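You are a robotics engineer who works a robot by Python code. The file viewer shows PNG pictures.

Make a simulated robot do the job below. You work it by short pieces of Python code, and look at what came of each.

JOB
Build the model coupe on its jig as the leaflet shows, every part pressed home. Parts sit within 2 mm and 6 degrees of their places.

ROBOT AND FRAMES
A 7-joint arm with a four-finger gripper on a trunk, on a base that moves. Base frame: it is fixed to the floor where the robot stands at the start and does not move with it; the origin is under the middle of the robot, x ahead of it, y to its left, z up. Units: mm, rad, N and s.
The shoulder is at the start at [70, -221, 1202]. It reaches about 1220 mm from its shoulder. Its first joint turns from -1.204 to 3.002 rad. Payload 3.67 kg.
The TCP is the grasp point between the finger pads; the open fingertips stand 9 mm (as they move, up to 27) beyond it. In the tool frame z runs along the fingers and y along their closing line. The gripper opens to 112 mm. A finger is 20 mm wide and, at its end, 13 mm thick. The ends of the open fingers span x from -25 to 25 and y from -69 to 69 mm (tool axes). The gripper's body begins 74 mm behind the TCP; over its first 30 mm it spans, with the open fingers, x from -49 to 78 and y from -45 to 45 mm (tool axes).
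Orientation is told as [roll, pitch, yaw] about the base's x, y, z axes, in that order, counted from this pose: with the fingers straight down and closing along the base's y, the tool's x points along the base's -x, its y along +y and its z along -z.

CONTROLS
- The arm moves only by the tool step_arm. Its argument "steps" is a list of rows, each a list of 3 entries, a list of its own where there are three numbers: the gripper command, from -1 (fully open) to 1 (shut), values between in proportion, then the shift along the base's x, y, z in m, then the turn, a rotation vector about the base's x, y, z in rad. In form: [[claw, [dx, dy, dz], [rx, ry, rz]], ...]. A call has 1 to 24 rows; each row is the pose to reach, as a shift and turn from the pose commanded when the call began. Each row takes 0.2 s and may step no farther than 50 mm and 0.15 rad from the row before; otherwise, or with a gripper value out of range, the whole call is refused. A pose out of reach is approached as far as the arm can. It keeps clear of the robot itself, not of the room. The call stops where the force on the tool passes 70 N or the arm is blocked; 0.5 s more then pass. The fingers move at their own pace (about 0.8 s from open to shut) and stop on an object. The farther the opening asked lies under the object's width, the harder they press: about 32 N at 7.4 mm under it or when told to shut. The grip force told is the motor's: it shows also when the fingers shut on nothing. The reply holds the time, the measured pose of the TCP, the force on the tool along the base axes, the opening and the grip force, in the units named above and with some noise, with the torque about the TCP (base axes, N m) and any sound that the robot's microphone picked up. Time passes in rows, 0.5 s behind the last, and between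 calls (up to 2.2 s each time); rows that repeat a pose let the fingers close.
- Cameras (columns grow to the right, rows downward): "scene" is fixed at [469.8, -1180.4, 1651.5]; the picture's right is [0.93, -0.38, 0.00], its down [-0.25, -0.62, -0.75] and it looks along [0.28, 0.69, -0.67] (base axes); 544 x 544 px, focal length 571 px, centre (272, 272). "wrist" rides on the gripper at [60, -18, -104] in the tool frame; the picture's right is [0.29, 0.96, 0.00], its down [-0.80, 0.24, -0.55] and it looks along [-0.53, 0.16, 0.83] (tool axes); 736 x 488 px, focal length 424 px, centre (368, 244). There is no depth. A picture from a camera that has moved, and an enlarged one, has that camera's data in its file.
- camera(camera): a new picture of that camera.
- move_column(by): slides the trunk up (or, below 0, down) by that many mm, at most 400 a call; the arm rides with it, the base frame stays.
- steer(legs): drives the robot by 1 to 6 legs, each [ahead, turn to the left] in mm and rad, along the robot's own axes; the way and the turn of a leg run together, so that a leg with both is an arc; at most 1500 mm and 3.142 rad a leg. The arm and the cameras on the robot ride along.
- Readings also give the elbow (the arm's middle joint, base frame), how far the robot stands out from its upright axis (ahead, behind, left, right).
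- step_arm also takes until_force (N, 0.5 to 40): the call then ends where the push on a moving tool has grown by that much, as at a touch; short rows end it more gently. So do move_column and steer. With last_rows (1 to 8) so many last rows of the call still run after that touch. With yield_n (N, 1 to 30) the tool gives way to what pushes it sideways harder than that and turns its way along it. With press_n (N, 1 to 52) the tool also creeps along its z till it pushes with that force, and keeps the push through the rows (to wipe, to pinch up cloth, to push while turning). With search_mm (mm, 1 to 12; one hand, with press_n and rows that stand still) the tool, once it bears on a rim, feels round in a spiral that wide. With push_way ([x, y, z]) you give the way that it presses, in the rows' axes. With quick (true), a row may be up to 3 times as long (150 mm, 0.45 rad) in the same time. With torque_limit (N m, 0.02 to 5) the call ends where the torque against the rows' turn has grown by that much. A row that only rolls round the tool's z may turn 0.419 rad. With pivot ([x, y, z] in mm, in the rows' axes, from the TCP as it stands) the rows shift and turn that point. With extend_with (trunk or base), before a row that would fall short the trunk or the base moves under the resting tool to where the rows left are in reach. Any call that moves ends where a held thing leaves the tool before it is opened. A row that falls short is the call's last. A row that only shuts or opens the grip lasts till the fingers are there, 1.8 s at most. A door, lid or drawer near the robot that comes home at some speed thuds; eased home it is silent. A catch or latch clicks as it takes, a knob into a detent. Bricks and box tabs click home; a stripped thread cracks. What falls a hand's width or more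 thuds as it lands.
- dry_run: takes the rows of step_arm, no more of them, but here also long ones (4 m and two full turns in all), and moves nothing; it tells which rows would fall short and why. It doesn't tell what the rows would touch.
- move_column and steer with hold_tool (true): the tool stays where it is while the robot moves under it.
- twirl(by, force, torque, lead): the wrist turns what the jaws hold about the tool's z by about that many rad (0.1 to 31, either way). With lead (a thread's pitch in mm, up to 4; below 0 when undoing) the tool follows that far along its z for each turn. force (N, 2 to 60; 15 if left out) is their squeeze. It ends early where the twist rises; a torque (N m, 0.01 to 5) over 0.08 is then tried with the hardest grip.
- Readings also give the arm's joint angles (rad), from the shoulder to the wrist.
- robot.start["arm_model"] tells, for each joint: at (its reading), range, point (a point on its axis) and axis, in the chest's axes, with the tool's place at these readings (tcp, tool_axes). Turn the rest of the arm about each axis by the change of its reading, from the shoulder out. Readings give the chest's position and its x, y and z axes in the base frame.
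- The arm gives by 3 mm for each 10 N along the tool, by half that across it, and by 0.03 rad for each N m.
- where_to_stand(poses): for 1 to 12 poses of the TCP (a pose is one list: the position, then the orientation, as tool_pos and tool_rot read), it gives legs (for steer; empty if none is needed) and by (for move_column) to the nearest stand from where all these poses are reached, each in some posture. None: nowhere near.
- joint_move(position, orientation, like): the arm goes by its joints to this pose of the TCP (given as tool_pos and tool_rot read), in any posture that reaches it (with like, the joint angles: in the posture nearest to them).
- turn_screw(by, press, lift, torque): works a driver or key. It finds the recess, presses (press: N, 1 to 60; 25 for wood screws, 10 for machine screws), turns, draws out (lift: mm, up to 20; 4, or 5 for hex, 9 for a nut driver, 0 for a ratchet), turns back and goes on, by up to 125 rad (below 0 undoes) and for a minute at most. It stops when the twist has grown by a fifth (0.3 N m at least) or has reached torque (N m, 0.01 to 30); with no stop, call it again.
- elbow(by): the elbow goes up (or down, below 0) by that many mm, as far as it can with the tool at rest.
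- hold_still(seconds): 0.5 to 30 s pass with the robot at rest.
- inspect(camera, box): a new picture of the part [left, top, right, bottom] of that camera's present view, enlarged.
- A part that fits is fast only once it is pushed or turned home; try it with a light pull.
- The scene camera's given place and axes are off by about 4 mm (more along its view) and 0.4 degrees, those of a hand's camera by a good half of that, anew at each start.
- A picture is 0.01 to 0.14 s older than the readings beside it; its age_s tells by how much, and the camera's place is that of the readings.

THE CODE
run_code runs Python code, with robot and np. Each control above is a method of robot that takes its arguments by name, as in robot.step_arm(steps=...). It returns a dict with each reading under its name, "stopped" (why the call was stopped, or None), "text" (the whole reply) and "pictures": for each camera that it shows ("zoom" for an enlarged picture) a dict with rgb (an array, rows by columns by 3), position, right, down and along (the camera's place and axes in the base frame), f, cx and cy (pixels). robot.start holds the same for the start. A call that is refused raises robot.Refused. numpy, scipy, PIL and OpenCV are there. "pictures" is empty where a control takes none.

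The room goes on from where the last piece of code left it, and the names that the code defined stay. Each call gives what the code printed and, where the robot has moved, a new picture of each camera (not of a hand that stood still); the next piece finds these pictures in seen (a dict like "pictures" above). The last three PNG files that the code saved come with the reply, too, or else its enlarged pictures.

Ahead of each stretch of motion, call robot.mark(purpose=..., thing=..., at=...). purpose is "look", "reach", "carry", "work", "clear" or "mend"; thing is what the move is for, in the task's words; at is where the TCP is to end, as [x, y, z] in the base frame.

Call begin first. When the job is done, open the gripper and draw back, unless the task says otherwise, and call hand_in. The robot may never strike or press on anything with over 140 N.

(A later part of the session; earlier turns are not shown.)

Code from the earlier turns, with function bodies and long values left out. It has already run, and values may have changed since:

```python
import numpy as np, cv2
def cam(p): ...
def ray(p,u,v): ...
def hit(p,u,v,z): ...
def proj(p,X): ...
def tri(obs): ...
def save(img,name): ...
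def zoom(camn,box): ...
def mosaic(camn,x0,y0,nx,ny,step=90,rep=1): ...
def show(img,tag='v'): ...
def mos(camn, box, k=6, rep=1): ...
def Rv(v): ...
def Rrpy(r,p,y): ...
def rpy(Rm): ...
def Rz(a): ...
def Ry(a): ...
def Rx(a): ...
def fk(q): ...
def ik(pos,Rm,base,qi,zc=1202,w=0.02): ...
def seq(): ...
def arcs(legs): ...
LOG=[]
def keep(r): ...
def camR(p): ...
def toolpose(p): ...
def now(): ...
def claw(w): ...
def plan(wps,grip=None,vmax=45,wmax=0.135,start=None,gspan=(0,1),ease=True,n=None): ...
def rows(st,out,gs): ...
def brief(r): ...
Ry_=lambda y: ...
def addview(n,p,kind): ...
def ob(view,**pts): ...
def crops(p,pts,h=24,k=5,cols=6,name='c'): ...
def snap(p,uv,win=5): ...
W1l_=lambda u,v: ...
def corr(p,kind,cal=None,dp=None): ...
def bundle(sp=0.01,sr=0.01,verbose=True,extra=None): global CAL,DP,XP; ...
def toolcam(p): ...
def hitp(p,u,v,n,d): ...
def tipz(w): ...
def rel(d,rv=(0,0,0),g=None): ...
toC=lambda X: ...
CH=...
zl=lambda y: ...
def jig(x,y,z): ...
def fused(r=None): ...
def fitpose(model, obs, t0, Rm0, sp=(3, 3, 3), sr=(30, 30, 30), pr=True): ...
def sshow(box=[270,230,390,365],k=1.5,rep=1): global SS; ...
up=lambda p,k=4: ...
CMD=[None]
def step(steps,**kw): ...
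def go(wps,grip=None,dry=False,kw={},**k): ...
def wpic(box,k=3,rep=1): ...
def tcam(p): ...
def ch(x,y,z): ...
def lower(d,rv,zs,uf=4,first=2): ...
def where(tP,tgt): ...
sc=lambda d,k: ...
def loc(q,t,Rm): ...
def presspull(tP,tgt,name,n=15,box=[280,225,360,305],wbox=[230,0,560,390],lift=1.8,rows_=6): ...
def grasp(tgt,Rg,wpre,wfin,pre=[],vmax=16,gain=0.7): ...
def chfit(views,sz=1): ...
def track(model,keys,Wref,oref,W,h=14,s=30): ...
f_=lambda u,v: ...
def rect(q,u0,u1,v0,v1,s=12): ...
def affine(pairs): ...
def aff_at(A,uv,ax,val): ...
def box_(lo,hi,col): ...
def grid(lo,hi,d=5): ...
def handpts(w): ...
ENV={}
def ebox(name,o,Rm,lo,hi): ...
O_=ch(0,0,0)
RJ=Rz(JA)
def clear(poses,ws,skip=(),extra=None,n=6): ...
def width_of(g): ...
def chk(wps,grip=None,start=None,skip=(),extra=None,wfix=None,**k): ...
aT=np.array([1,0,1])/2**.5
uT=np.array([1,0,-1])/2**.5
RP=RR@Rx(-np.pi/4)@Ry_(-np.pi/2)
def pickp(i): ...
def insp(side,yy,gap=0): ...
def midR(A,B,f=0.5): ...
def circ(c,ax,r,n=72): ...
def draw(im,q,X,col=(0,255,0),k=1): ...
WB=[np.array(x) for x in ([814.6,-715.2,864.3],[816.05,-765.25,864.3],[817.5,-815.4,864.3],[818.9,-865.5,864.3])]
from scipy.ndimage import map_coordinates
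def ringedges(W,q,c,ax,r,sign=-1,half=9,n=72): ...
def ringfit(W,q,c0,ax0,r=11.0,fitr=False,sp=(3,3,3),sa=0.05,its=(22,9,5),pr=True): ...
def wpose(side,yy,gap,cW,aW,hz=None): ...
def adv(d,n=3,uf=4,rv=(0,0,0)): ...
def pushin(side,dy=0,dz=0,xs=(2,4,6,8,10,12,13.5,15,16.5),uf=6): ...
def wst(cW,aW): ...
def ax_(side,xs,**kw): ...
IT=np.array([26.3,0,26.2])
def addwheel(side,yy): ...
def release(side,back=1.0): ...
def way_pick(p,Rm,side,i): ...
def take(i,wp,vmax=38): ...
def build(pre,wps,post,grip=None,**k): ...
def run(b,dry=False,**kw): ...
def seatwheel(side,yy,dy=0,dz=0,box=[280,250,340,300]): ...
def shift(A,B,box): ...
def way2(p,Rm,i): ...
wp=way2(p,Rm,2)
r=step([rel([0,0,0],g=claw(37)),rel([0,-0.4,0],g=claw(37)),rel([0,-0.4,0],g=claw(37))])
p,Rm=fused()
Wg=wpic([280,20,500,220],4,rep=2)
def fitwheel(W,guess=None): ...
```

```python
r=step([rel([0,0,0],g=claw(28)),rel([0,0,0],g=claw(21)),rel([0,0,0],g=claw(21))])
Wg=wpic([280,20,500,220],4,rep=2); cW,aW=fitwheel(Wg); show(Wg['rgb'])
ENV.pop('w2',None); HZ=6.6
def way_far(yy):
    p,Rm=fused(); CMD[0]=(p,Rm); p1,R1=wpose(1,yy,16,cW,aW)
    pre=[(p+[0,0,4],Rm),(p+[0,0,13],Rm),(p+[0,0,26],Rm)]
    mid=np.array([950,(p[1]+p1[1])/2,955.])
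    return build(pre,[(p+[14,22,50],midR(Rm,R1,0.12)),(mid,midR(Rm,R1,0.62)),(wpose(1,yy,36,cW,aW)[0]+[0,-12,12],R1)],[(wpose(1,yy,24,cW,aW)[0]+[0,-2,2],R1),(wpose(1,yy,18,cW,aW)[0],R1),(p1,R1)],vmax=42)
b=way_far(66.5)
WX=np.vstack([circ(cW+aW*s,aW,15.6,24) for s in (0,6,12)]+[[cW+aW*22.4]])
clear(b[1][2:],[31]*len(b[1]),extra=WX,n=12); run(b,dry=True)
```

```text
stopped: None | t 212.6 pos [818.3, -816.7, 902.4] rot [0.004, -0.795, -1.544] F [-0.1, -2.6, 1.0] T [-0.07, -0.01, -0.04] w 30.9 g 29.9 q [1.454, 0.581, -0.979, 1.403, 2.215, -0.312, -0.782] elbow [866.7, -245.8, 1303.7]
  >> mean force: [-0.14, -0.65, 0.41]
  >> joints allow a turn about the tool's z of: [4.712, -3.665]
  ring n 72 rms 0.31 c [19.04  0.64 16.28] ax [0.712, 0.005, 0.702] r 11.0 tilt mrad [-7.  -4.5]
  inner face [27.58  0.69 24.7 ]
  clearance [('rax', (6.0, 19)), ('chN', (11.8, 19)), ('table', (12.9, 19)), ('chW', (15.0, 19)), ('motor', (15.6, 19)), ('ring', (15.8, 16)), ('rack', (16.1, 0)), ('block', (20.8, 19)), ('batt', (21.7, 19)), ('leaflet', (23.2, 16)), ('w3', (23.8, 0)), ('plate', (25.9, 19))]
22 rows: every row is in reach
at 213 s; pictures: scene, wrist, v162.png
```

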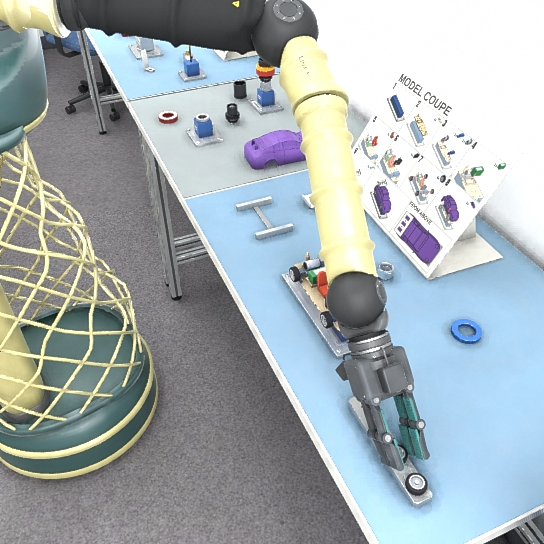

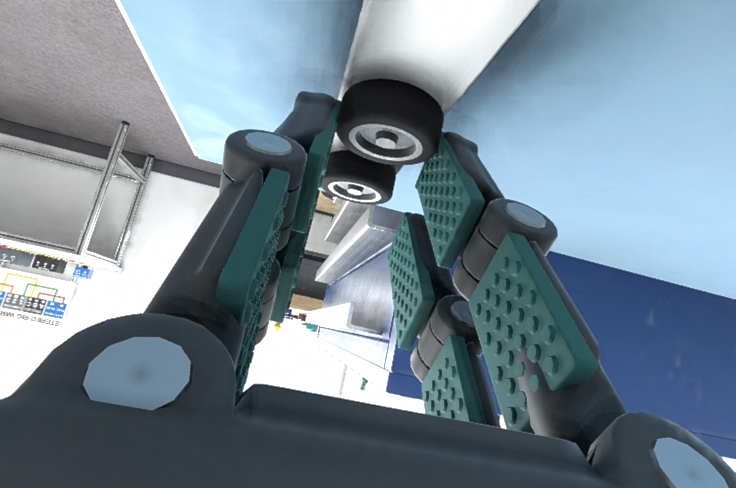

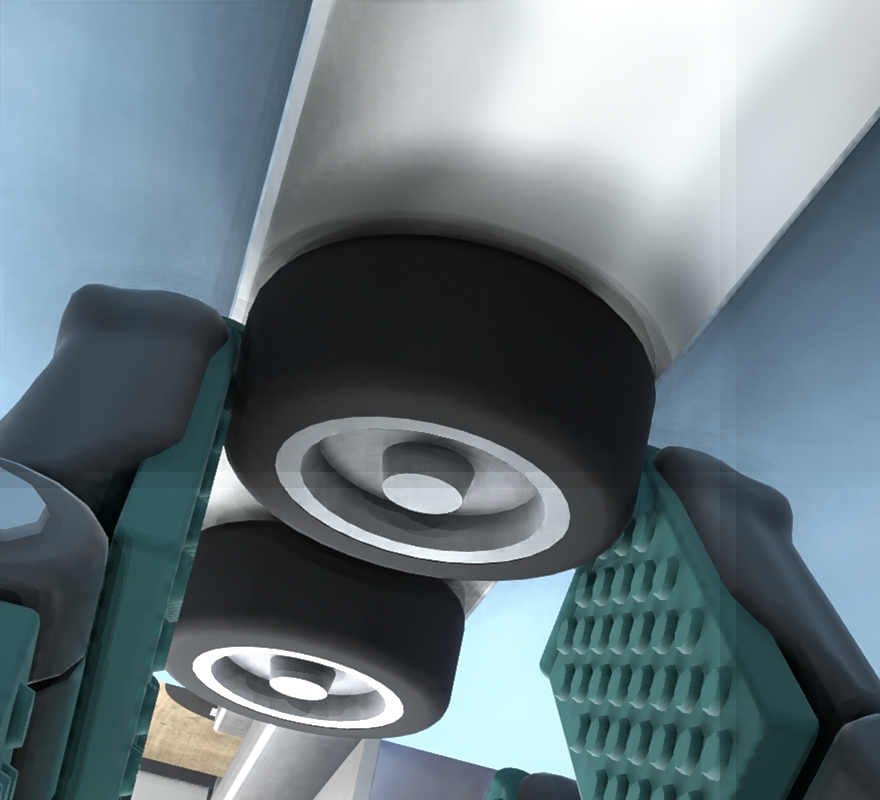

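```python
def way_far(yy):
    p,Rm=fused(); CMD[0]=(p,Rm); p1,R1=wpose(1,yy,16,cW,aW)
    pre=[(p+[0,0,4],Rm),(p+[0,0,13],Rm),(p+[0,0,26],Rm)]
    mid=np.array([945,(p[1]+p1[1])/2,962.])
    return build(pre,[(p+[14,22,50],midR(Rm,R1,0.12)),(mid,midR(Rm,R1,0.62)),(wpose(1,yy,27,cW,aW)[0]+[0,-10,22],R1)],[(wpose(1,yy,22,cW,aW)[0]+[0,-2,7],R1),(wpose(1,yy,18,cW,aW)[0]+[0,0,1],R1),(p1,R1)],vmax=42)
b=way_far(66.5)
clear(b[1][2:],[31]*len(b[1]),extra=WX,n=12)
if run(b,dry=True):
    robot.mark(purpose='carry',thing='wheel',at=[*map(float,wpose(1,66.5,0,cW,aW)[0])])
    r=run(b); wst(cW,aW)
    Wi=wpic([200,0,600,260],3,rep=2); show(Wi['rgb']); sshow([295,225,375,295],2,rep=2)
```

```text
clearance [('rax', (6.0, 19)), ('chN', (11.8, 19)), ('table', (12.9, 19)), ('chW', (15.0, 19)), ('motor', (15.6, 19)), ('rack', (16.1, 0)), ('ring', (20.7, 18)), ('block', (20.8, 19)), ('batt', (21.7, 19)), ('w3', (23.8, 0)), ('dash', (24.6, 13)), ('plate', (25.9, 19))]
22 rows: every row is in reach
  stopped: None | t 218.2 pos [952.4, -409.4, 896.7] rot [0.003, 0.788, 0.038] F [-0.2, 0.4, 0.5] T [0.02, 0.01, 0.01] w 30.9 g 29.2 q [1.504, 0.206, -0.937, 1.204, 0.66, -1.389, -0.894] elbow [916.0, -51.9, 1318.6]
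  >> joints allow a turn about the tool's z of: [4.014, -2.967]
  true [ 951.92 -409.93  897.24] err [-0.27 -0.51 -2.18] [2.01 9.78 2.59]
  inner face by hand pose [49.74 66.5   4.78] axis [-999.95   -2.6     9.72]
at 218 s; pictures: scene, wrist, v163.png, v164.png
```

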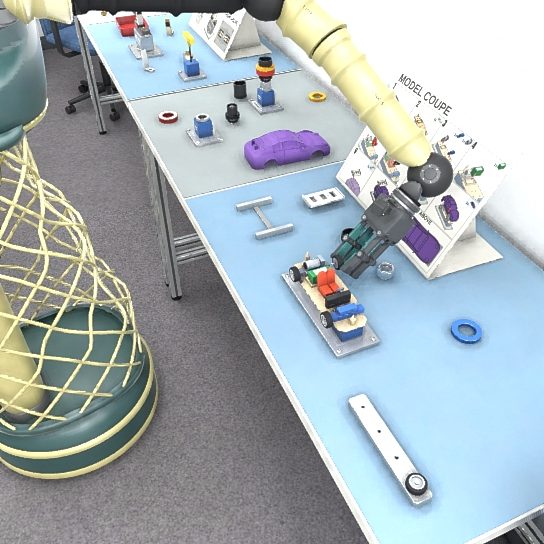

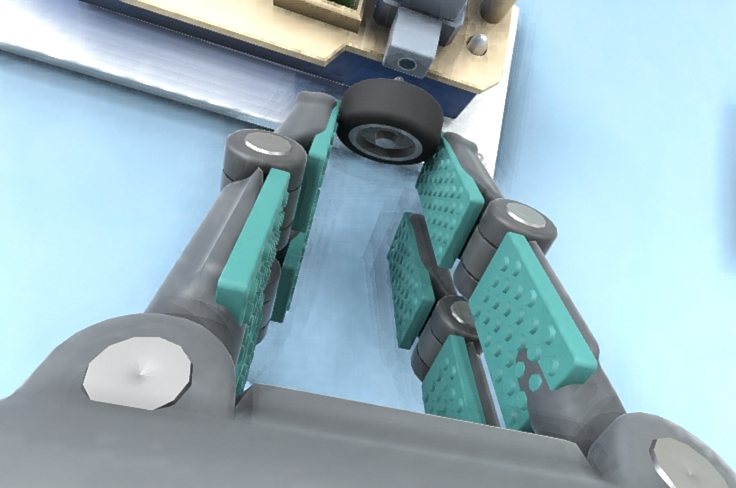

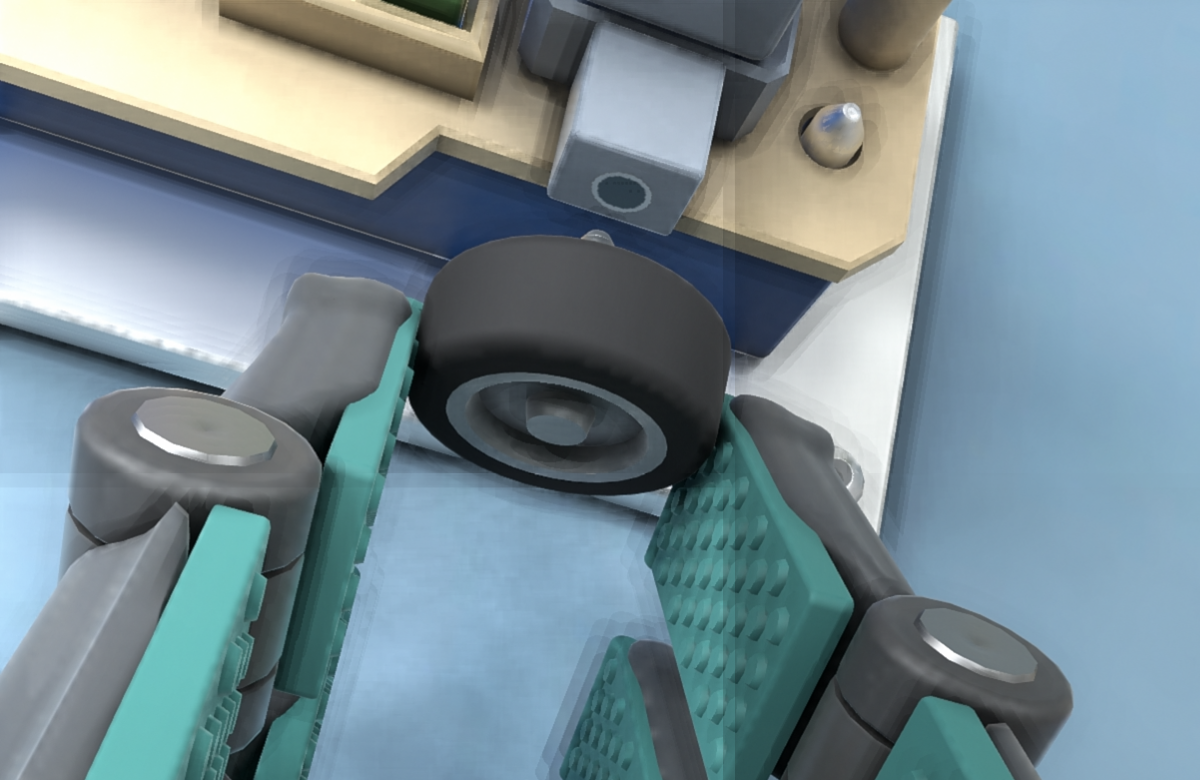

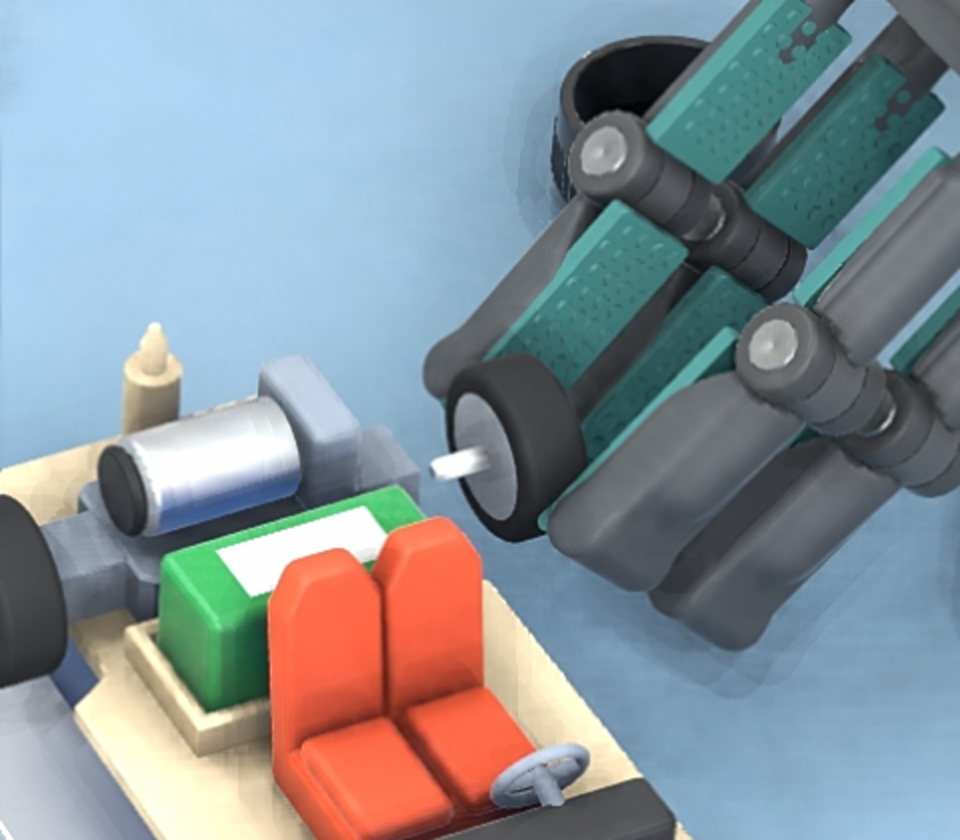

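```python
qi=corr(Wi,'w'); qs_=corr(SS,'s')
A,r1=tri([(qi,703,178),(qs_,386/2,425/2)]); B,r2=tri([(qi,566,139),(qs_,420/2,470/2)]); Xp,r3=tri([(qi,598,232),(qs_,431/2,469/2)])
print(r1,r2,r3); print('corners',RJ.T@(A-O_),RJ.T@(B-O_),'tip',RJ.T@(Xp-O_))
nx=RJ[:,0]; Xh=hitp(qi,621,192,nx,nx@(A+B)/2); print('hole',RJ.T@(Xh-O_),'hole-tip',RJ.T@(Xh-Xp),'by corners',RJ.T@((A+B)/2-[0,0,5.0]-Xp))
CH['hRL']=np.array([33.6,66.4,5.6])
o=dict(n5=(374,184),r4=(845,267),r3=(906,233),holeR=(831,137),hRL=(621,192),trayRL=(483,63))
tK,RK=chfit([(Wi,o)]); print('tip in chassis (wrist only)',RK.T@(cW+22.4*aW-tK),'axis',RK.T@aW*1000)
```

```text
[array([-1.7,  0.8]), array([-0.4, -0.4])] [array([ 6.2, -3.1]), array([1.5, 1.3])] [array([ 2.3, -1.1]), array([0.6, 0.5])]
corners [34.54 74.24 11.23] [34.55 60.8  11.13] tip [39.63 66.39  5.53]
hole [34.55 67.62  5.45] hole-tip [-5.09  1.23 -0.08] by corners [-5.09  1.13  0.65]
d [-0.7  -0.02 -2.11  3.45  2.42 -6.18] sd [0.3  0.19 0.83 5.2  5.13 3.36] res [ 0.2  0.   1.3 -0.5 -1.   0.5  0.8  2.6 -3.5 -2.4  0.7  0. ]
tip in chassis (wrist only) [37.79 66.23  3.85] axis [-999.96    4.22    7.3 ]
at 218 s; pictures: none, as the robot has not moved
```

```python
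r=adv([-2.5,0.9,-0.3],rv=(0,-0.004,0)); wst(cW,aW)
Wi3=wpic([340,20,460,120],6,rep=2); S3=mos('scene',[315,253,345,273],rep=4); show(np.hstack([Wi3['rgb'],up(S3,5)]))
```

```text
stopped: None | t 219.1 pos [949.6, -409.9, 895.8] rot [0.001, 0.787, 0.039] F [0.0, 0.3, 0.0] T [0.0, -0.03, 0.01] w 30.9 g 29.4 q [1.506, 0.204, -0.935, 1.215, 0.66, -1.382, -0.897] elbow [910.9, -53.3, 1322.2]
  >> joints allow a turn about the tool's z of: [4.189, -2.967]
  inner face by hand pose [46.18 66.24  4.92] axis [-999.96   -3.07    8.87]
at 219 s; pictures: scene, wrist, v165.png
```

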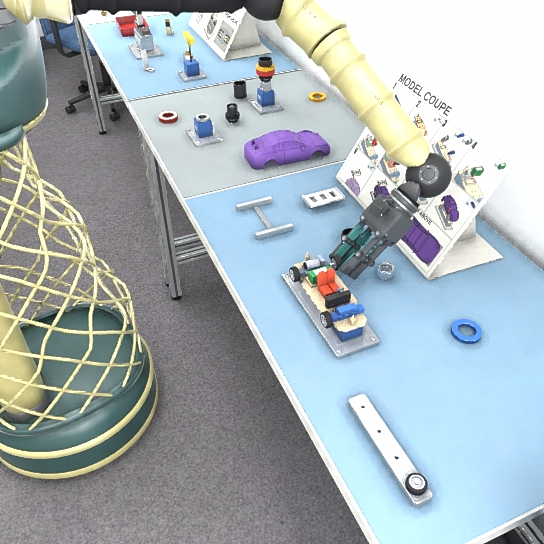

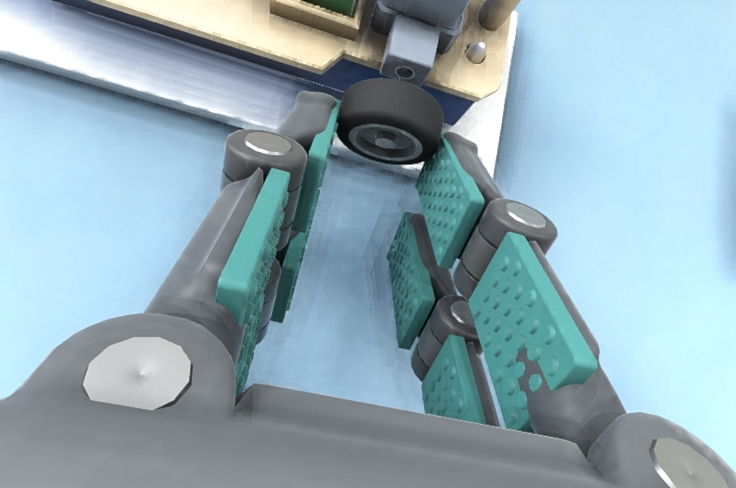

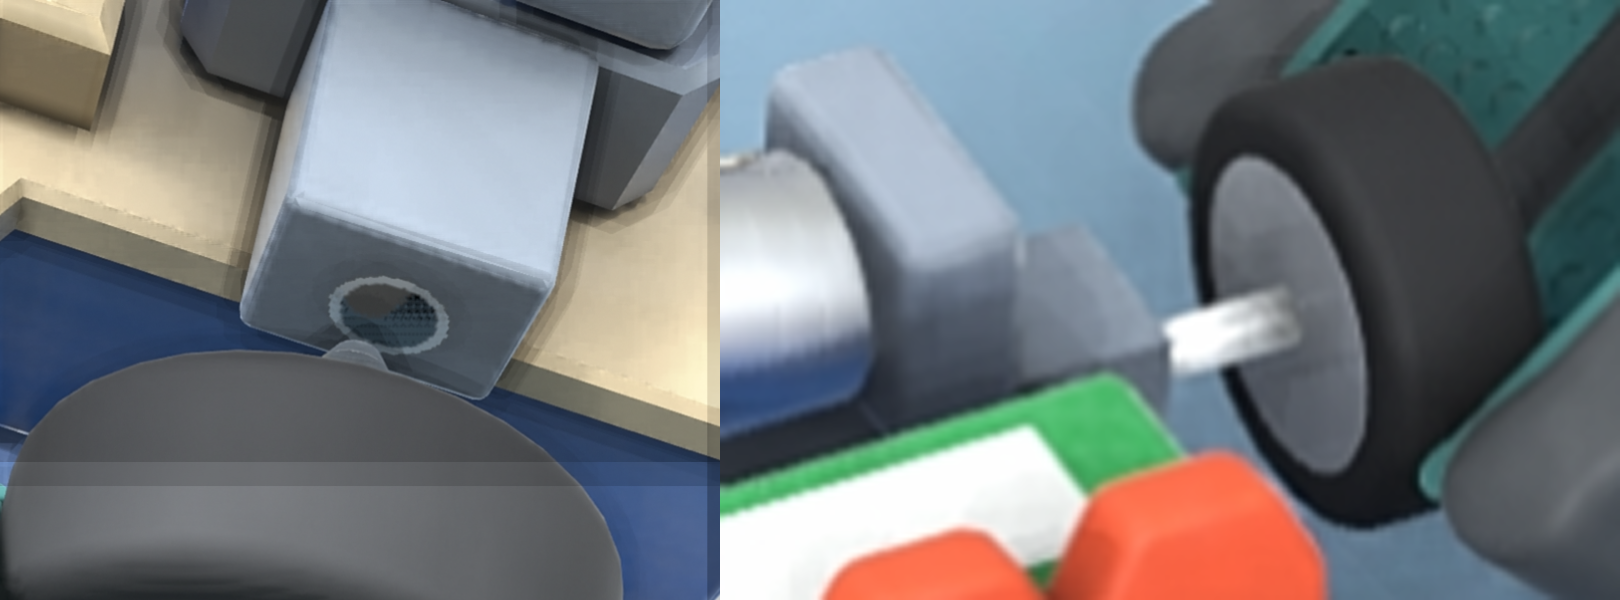

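```python
qi=corr(Wi3,'w'); qs_=corr(S3,'s')
A,r1=tri([(qi,556,281),(qs_,359/5,226/5)]); B,r2=tri([(qi,289,203),(qs_,447/5,340/5)]); Xp,r3=tri([(qi,357,346),(qs_,430/5,354/5)])
print(r1,r2,r3); print('corners',RJ.T@(A-O_),RJ.T@(B-O_),'tip',RJ.T@(Xp-O_))
Xh=hitp(qi,389,315,nx,nx@(A+B)/2); print('hole',RJ.T@(Xh-O_),'hole-tip',RJ.T@(Xh-Xp),'by corners',RJ.T@((A+B)/2-[0,0,5.0]-Xp))
```

```text
[array([-4.9,  2.2]), array([-0.5, -0.5])] [array([ 5.3, -2.7]), array([0.6, 0.6])] [array([ 3. , -1.4]), array([0.4, 0.3])]
corners [33.8  73.83 11.57] [33.87 60.58 11.44] tip [35.9  66.2   5.17]
hole [33.83 67.31  5.29] hole-tip [-2.07  1.11  0.11] by corners [-2.07  1.01  1.33]
at 219 s; pictures: none, as the robot has not moved
```

```python
robot.mark(purpose='work',thing='wheel',at=[*map(float,wpose(1,66.5,0,cW,aW)[0])])
r=pushin(1,0.8,0.3,xs=(0.7,2,4,6,8,10,11.5,13,14.5,16),uf=6); wst(cW,aW)
Wa=wpic([260,0,520,200],3); Sa=mos('scene',[295,240,355,290],rep=2); show(Wa['rgb']); show(up(Sa,2))
```

```text
stopped: stopped in row 10: the force on the tool changed by as much as was asked; the commanded pose now lies on the row's line, as far along as the tool got | t 221.7 pos [937.0, -409.4, 898.4] rot [0.003, 0.789, 0.038] F [1.8, -0.3, 2.7] T [0.02, 0.04, -0.04] w 30.9 g 30.2 q [1.517, 0.194, -0.937, 1.257, 0.66, -1.361, -0.915] elbow [913.5, -49.0, 1325.0]
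  >> joints allow a turn about the tool's z of: [4.189, -2.967]
  >> heard: snap
  >> stopped in row 10: the force on the tool changed by as much as was asked; the commanded pose now lies on the row's line, as far along as the tool got
  inner face by hand pose [34.42 67.41  6.95] axis [-999.93   -2.3    11.95]
at 222 s; pictures: scene, wrist, v166.png, v167.png
```

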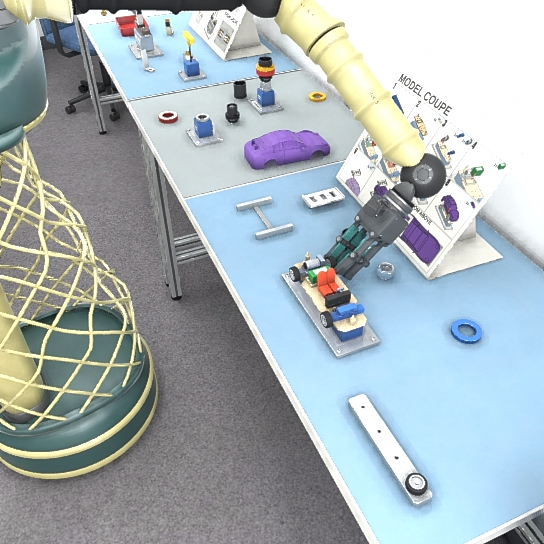

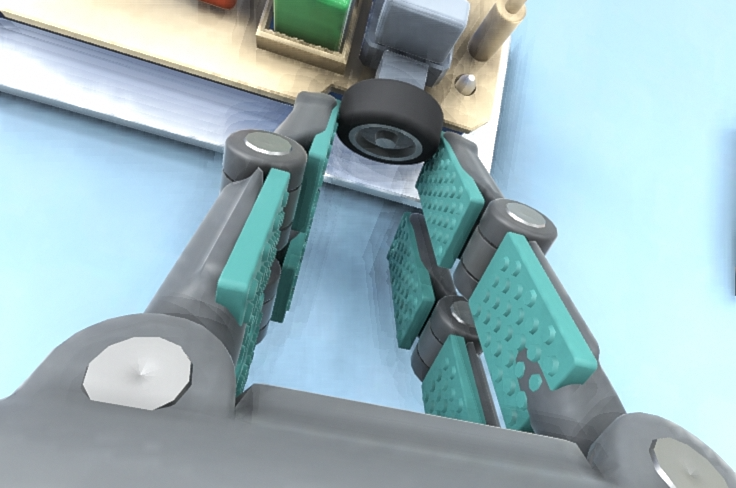

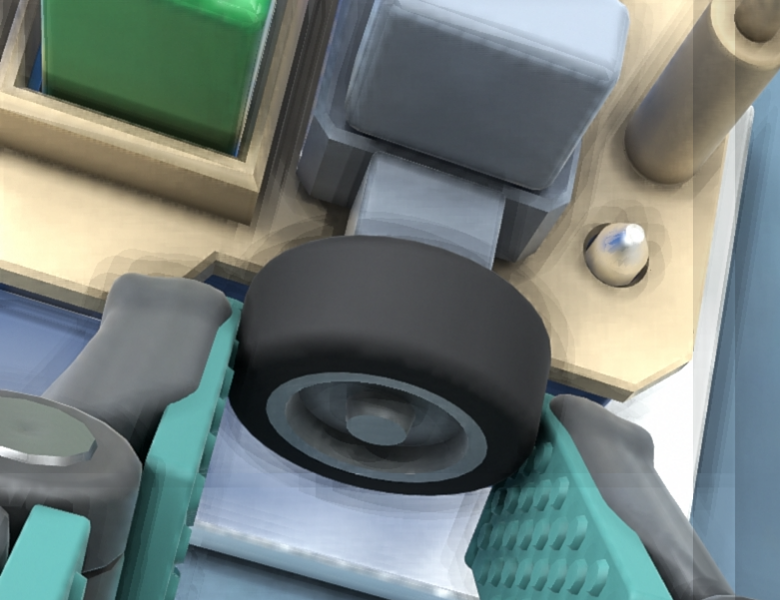

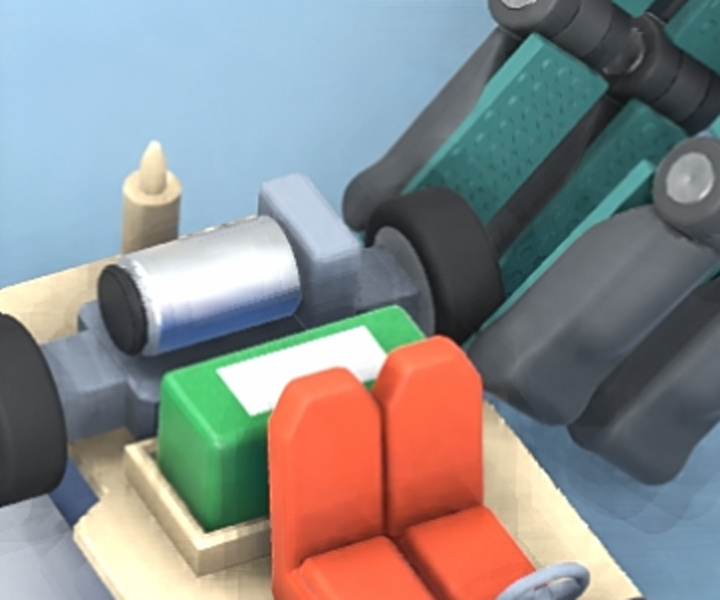

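```python
def presspullw(side,box,wb=(330,0,600,150),sb=(80,0,250,170)):
    F0=side*LOG[-1]['force'][0]
    r=ax_(side,[1.6,3.2,3.2,3.2]); wst(cW,aW); F1=side*r['force'][0]; k=float(np.clip(3.2/max(F1-F0,1),0.25,0.6)); print('k',k)
    Wa=wpic([260,0,520,200],3); Sa=mos('scene',box,rep=2)
    x=F1*k+0.8
    r=ax_(side,[-x*.4,-x*.75,-x,-x,-x]); wst(cW,aW); F2=side*r['force'][0]
    Wb=wpic([260,0,520,200],3); Sb=mos('scene',box,rep=2); show(np.hstack([Wa['rgb'],Wb['rgb']]))
    print('car in wrist picture',shift(Wa,Wb,wb),'car in scene',shift(Sa,Sb,sb)); return Wa,Sa
Wa,Sa=presspullw(1,[295,240,355,290],sb=(30,60,180,190))
```

```text
stopped: None | t 222.6 pos [936.9, -409.2, 898.6] rot [0.002, 0.787, 0.04] F [8.2, -4.4, 1.5] T [-0.04, -0.02, 0.06] w 30.9 g 29.6 q [1.518, 0.192, -0.935, 1.262, 0.66, -1.356, -0.916] elbow [911.6, -46.0, 1325.5]
  >> mean force: [7.87, -3.82, 1.35]
  >> joints allow a turn about the tool's z of: [4.189, -2.967]
  inner face by hand pose [34.18 68.15  5.98] axis [-999.94   -5.64    8.93]
k 0.5000000000000001
  stopped: None | t 223.7 pos [937.2, -409.2, 898.4] rot [0.002, 0.79, 0.04] F [-0.3, -1.1, 1.2] T [-0.03, 0.01, 0.01] w 30.9 g 29.7 q [1.517, 0.195, -0.935, 1.253, 0.656, -1.363, -0.911] elbow [915.7, -46.0, 1324.3]
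  >> mean force: [-1.08, -0.89, 2.09]
  >> joints allow a turn about the tool's z of: [4.189, -2.967]
  inner face by hand pose [34.63 67.46  6.73] axis [-999.92   -3.67   11.9 ]
car in wrist picture [ 0.01 -0.04] car in scene [ 0.82 -0.25]
at 224 s; pictures: scene, wrist, v168.png
```

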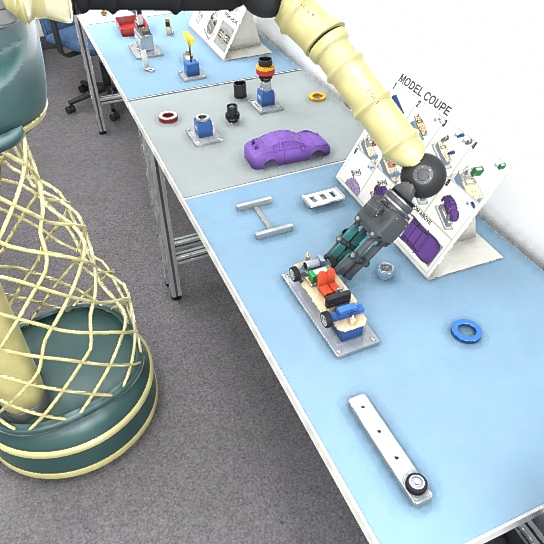

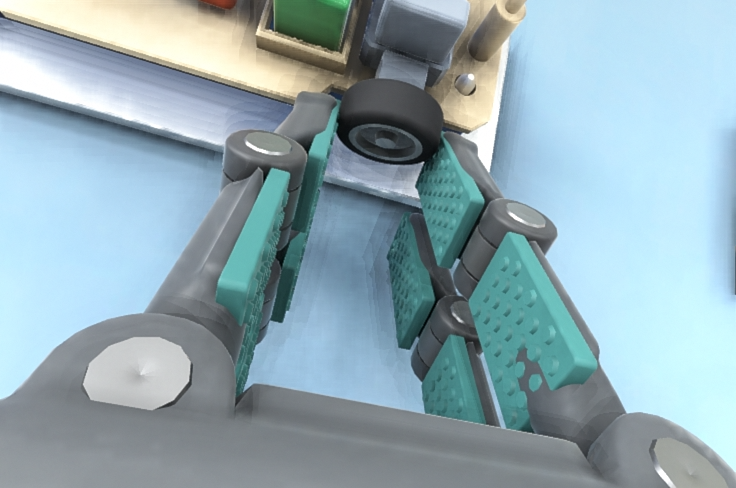

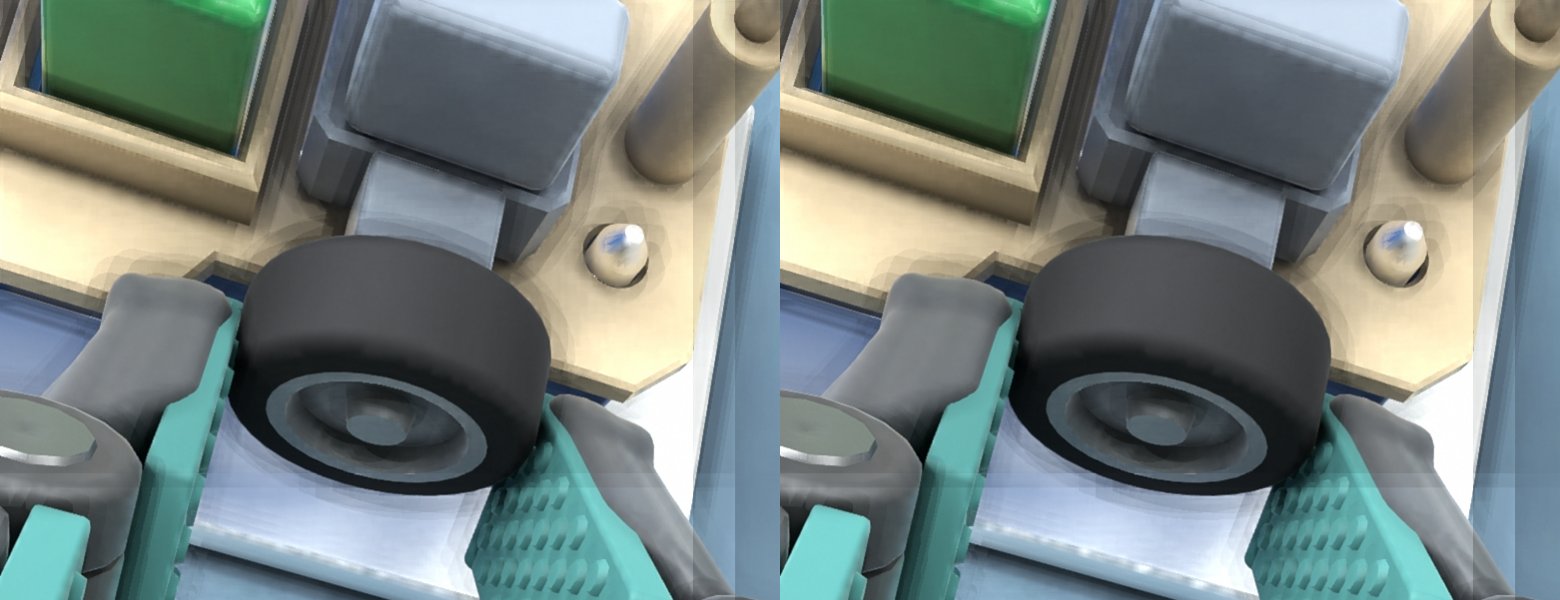

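```python
r=ax_(1,[-0.5,-0.9,-0.9,-0.9]); wst(cW,aW)
Wb=wpic([260,0,520,200],3); Sb=mos('scene',[295,240,355,290],rep=2)
print('car in wrist picture',shift(Wa,Wb,(330,0,600,150)),'car in scene',shift(Sa,Sb,(30,60,180,190)))
addwheel(1,66.5)
p,Rm=fused()
def way3(p,Rm,i): return [(p+RJ@np.array([18,-2,20]),Rm),(np.array([935,-640,965.]),midR(Rm,RP,0.45)),(pickp(i)+[4,20,44],RP),(pickp(i)+[0,6,18],RP)]
wp=way3(p,Rm,3); st,out,gs=plan(wp,start=(p,Rm),vmax=40); clear(out,[43]*len(out),n=12); CMD[0]=(p,Rm); r=go(wp,dry=True,vmax=40)
```

```text
stopped: None | t 224.6 pos [937.7, -408.9, 898.6] rot [0.002, 0.79, 0.04] F [-3.5, -0.9, 2.6] T [0.01, 0.1, 0.03] w 30.9 g 30.0 q [1.515, 0.195, -0.934, 1.251, 0.656, -1.365, -0.909] elbow [912.1, -48.9, 1323.5]
  >> mean force: [-3.33, -1.22, 2.56]
  >> joints allow a turn about the tool's z of: [4.189, -2.967]
  inner face by hand pose [35.1  67.6   6.81] axis [-999.92   -3.43   12.27]
car in wrist picture [-0.1  0. ] car in scene [ 1.97 -0.62]
  clearance [('w3', (9.6, 17)), ('wh166', (11.0, 0)), ('rack', (22.0, 17)), ('rax', (28.6, 0)), ('chW', (30.1, 0)), ('seats', (30.1, 3)), ('batt', (30.5, 0)), ('table', (30.9, 0)), ('dash', (31.7, 3)), ('ring', (32.1, 0)), ('motor', (32.4, 0)), ('chN', (35.4, 0))]
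18 rows: every row is in reach
at 225 s; pictures: scene, wrist, 1652_zoom.png, 1655_zoom.png, 1656_zoom.png
```

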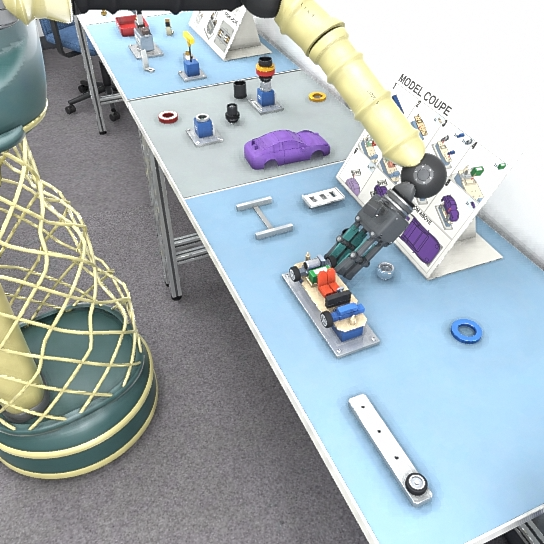

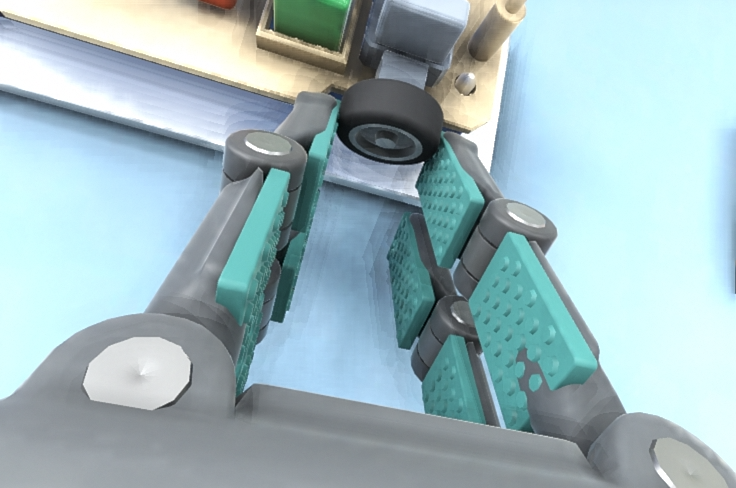

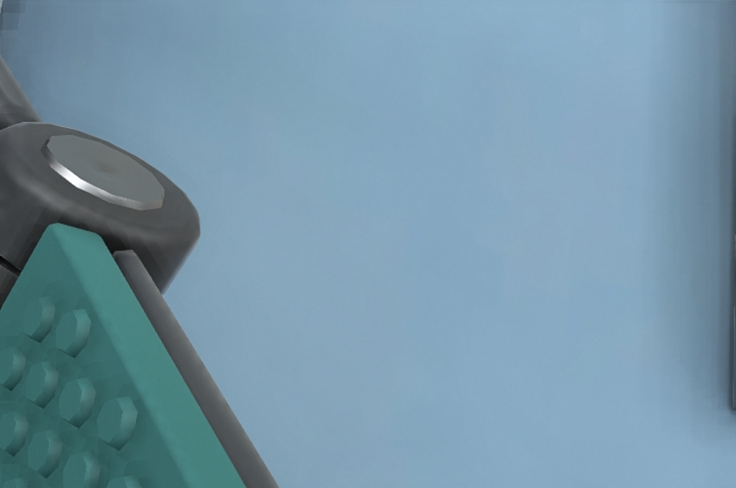

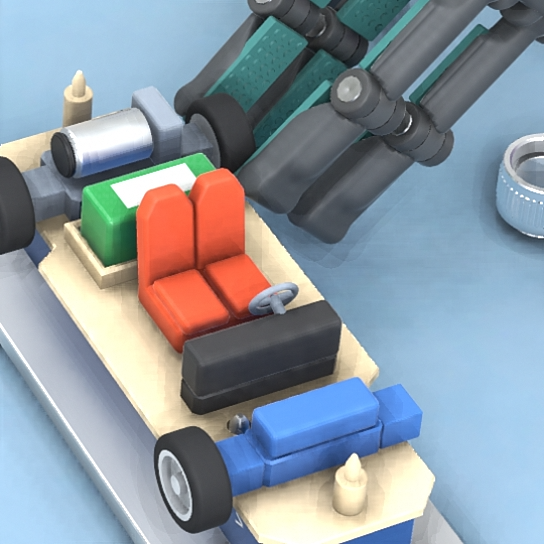

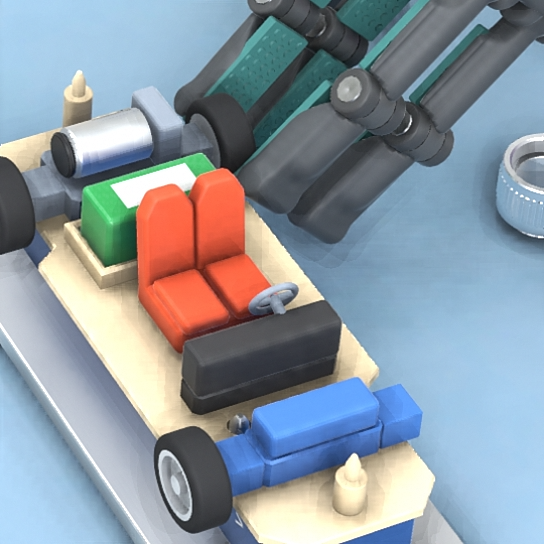

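```python
p,Rm=release(1,1.3)
robot.mark(purpose='reach',thing='wheel',at=[*map(float,pickp(3))])
pre=[(p+RJ@np.array([8,0,6.]),Rm),(p+RJ@np.array([19,-1,21.]),Rm)]
b=build(pre,way3(p,Rm,3)[1:3],[(pickp(3)+[0,8,24],RP),(pickp(3)+[0,3,12],RP),(pickp(3)+[0,1,5],RP),(pickp(3)+[0,0,1.5],RP),(pickp(3),RP)],vmax=42)
clear(b[1],[43]*len(b[1]),n=8)
if run(b,dry=True):
    r=run(b)
    Wg=wpic([280,20,500,220],4,rep=2); cW,aW=fitwheel(Wg); I_=cW+12*aW
    xc=(I_-[25,0,23])@aT; h=-(I_-[25,0,23])@uT; print('xc',xc,'h',h); show(Wg['rgb'])
    if 1.9<xc<4.3 and abs(h)<2.2 and xc+abs(h)<5.8 and not r['stopped']:
        r=step([rel([0,0,0],g=claw(34)),rel([0,0,0],g=claw(28)),rel([0,0,0],g=claw(21)),rel([0,0,0],g=claw(21))])
        Wg=wpic([280,20,500,220],4,rep=2); cW,aW=fitwheel(Wg); show(Wg['rgb'])
```

```text
stopped: None | t 225.4 pos [938.4, -409.2, 897.5] rot [0.001, 0.783, 0.036] F [-0.1, -0.9, 0.0] T [-0.02, 0.01, -0.01] w 43.6 g 0.1 q [1.518, 0.195, -0.934, 1.257, 0.66, -1.354, -0.911] elbow [914.5, -46.0, 1323.1]
  >> joints allow a turn about the tool's z of: [4.189, -2.967]
  clearance [('w3', (5.0, 20)), ('wh166', (5.2, 0)), ('rack', (6.6, 22)), ('chW', (14.2, 0)), ('table', (15.3, 22)), ('rax', (19.5, 0)), ('chN', (20.0, 0)), ('batt', (21.8, 0))]
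23 rows: every row is in reach
  stopped: None | t 230.7 pos [825.8, -869.5, 906.6] rot [0.007, -0.793, -1.545] F [1.2, -0.1, 0.9] T [0.06, 0.0, -0.02] w 43.6 g 0.0 q [1.517, 0.654, -0.984, 1.34, 2.128, -0.274, -0.775] elbow [854.8, -276.3, 1331.5]
  >> joints allow a turn about the tool's z of: [4.887, -3.665]
  true [ 825.14 -869.16  907.62] err [ 6.24 -3.59  6.19] [-7.1  -5.96  1.21]
  ring n 13 rms 2.45 c [16.56 -0.8  12.77] ax [0.713, -0.042, 0.7] r 11.0 tilt mrad [-8.8 42.5]
  inner face [25.12 -1.31 21.17]
xc -1.2116179409531944 h -1.376208761460905
at 231 s; pictures: scene, wrist, v169.png
```

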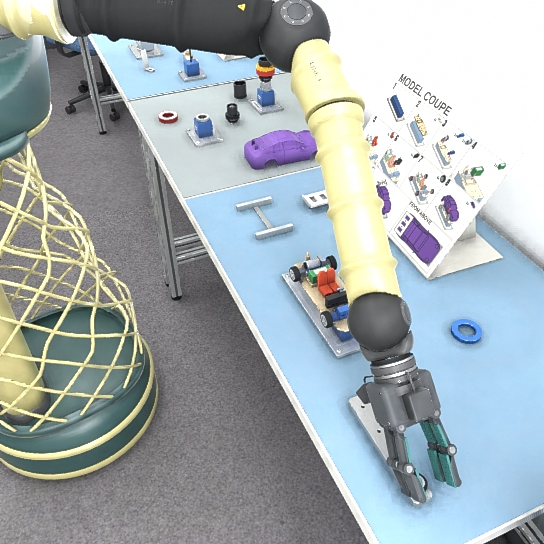

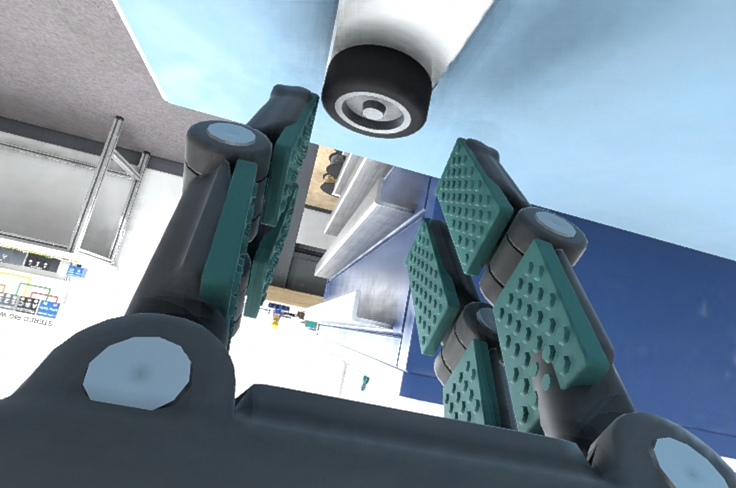

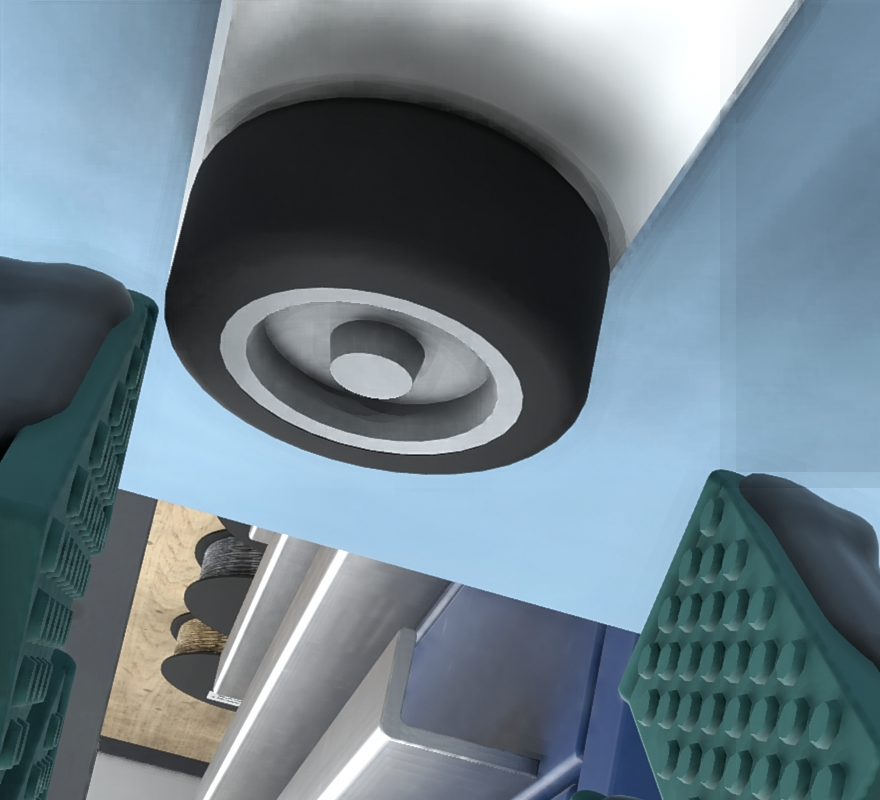

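```python
print(LOG[-1]['text'])
for i in range(3): print(now()[0]-pickp(3))
Wg=wpic([280,20,500,220],4,rep=2); qt=toolcam(Wg); p,Rm=fused()
c0=Rm.T@(WB[3]+[0,0,11.9]-p); print(c0, proj(qt,np.array([c0])))
c,a=ringfit(Wg,qt,c0,aT,sp=(3,3,3),its=(30,15,8,5)); print('inner',c+12*a,'needed move',Rm@(c+12*a-IT-[0,0.5,0]))
```

```text
time: 230.7
tool_pos: [825.8, -869.5, 906.6]
tool_rot: [0.007, -0.793, -1.545]
force: [1.2, -0.1, 0.9]
torque: [0.06, 0.0, -0.02]
width: 43.6
grip_force: 0.0
joint angles: [1.517, 0.654, -0.984, 1.34, 2.128, -0.274, -0.775]
elbow: [854.8, -276.3, 1331.5]
joints allow a turn about the tool's z of: [4.887, -3.665]
trunk travel left (down, up): [-823.0, 17.0]
robot x, y, heading: [278.6, 167.1, 0.221]
stands out: [553.0, 280.0, 301.0, 1176.0]
chest position: [284.2, 138.5, 1373.5]
chest axes: [[0.9751, 0.2218, -0.0004], [-0.2217, 0.9749, 0.0225], [0.0053, -0.0219, 0.9997]]
[ 5.58 -3.25  7.21]
[ 5.58 -3.25  7.21]
[ 5.58 -3.25  7.21]
[25.06 -6.3  19.28] [[354.43 377.28]]
  ring n 72 rms 0.32 c [25.82 -5.34 17.71] ax [0.715, -0.007, 0.699] r 11.0 tilt mrad [-11.8   6.6]
inner [34.4  -5.41 26.1 ] needed move [-6.06  5.57 -5.73]
at 231 s; pictures: 1688_zoom.png, 1689_zoom.png, 1690_zoom.png
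```

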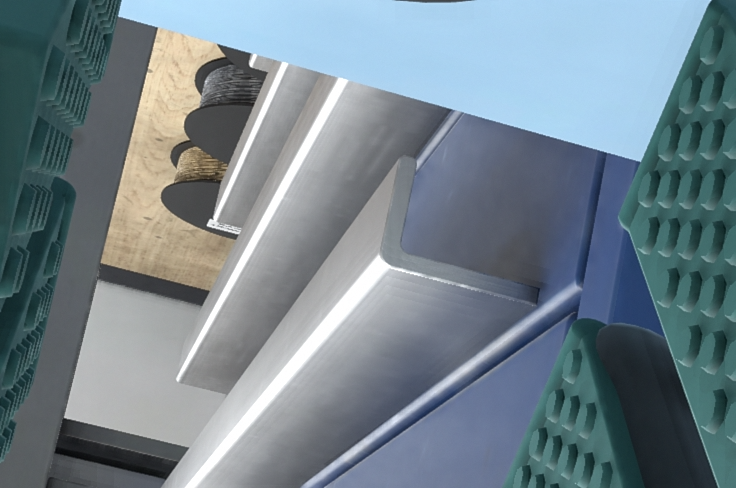

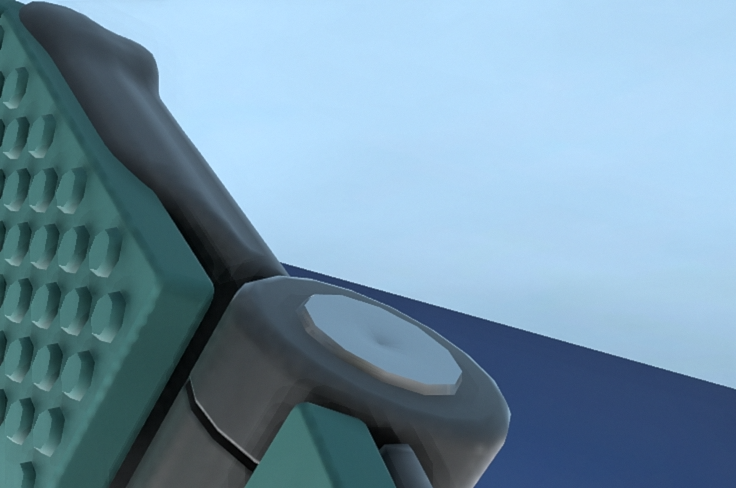

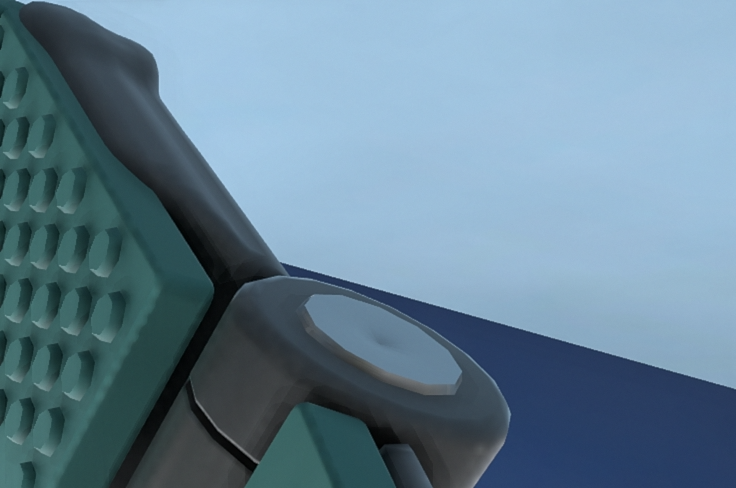

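```python
d=np.array([-2.0,1.8,-1.8])
r=step([rel(d*s) for s in (0.4,0.8,1,1)],until_force=5)
def wheeloff(i):
    W=wpic([280,20,500,220],4,rep=1); qt=toolcam(W); p,Rm=fused(); c0=Rm.T@(WB[i]+[0,0,11.9]-p)+[0.4,0.6,-0.8]
    c,a=ringfit(W,qt,c0,aT,sp=(3,3,3),its=(30,15,8,5)); I_=c+12*a; print('  inner',I_,'xc',round((I_-[25,0,23])@aT,2),'h',round(-(I_-[25,0,23])@uT,2),'needed move',Rm@(I_-IT-[0,0.5,0]),'err by pose',p-pickp(i)); return W
Wg=wheeloff(3); show(Wg['rgb'])
```

```text
stopped: None | t 231.6 pos [821.6, -867.1, 904.1] rot [0.003, -0.789, -1.539] F [0.1, 0.5, -0.3] T [-0.02, 0.02, 0.03] w 43.6 g 0.1 q [1.511, 0.667, -0.967, 1.325, 2.108, -0.267, -0.766] elbow [850.3, -283.8, 1328.7]
  >> joints allow a turn about the tool's z of: [4.712, -3.665]
  ring n 72 rms 0.3 c [20.72 -2.61 17.48] ax [0.713, -0.004, 0.701] r 11.0 tilt mrad [-8.4  4.1]
  inner [29.28 -2.66 25.9 ] xc 5.07 h -0.98 needed move [-3.23  2.21 -1.91] err by pose [ 2.46 -1.37  2.98]
at 232 s; pictures: scene, wrist, v170.png
```

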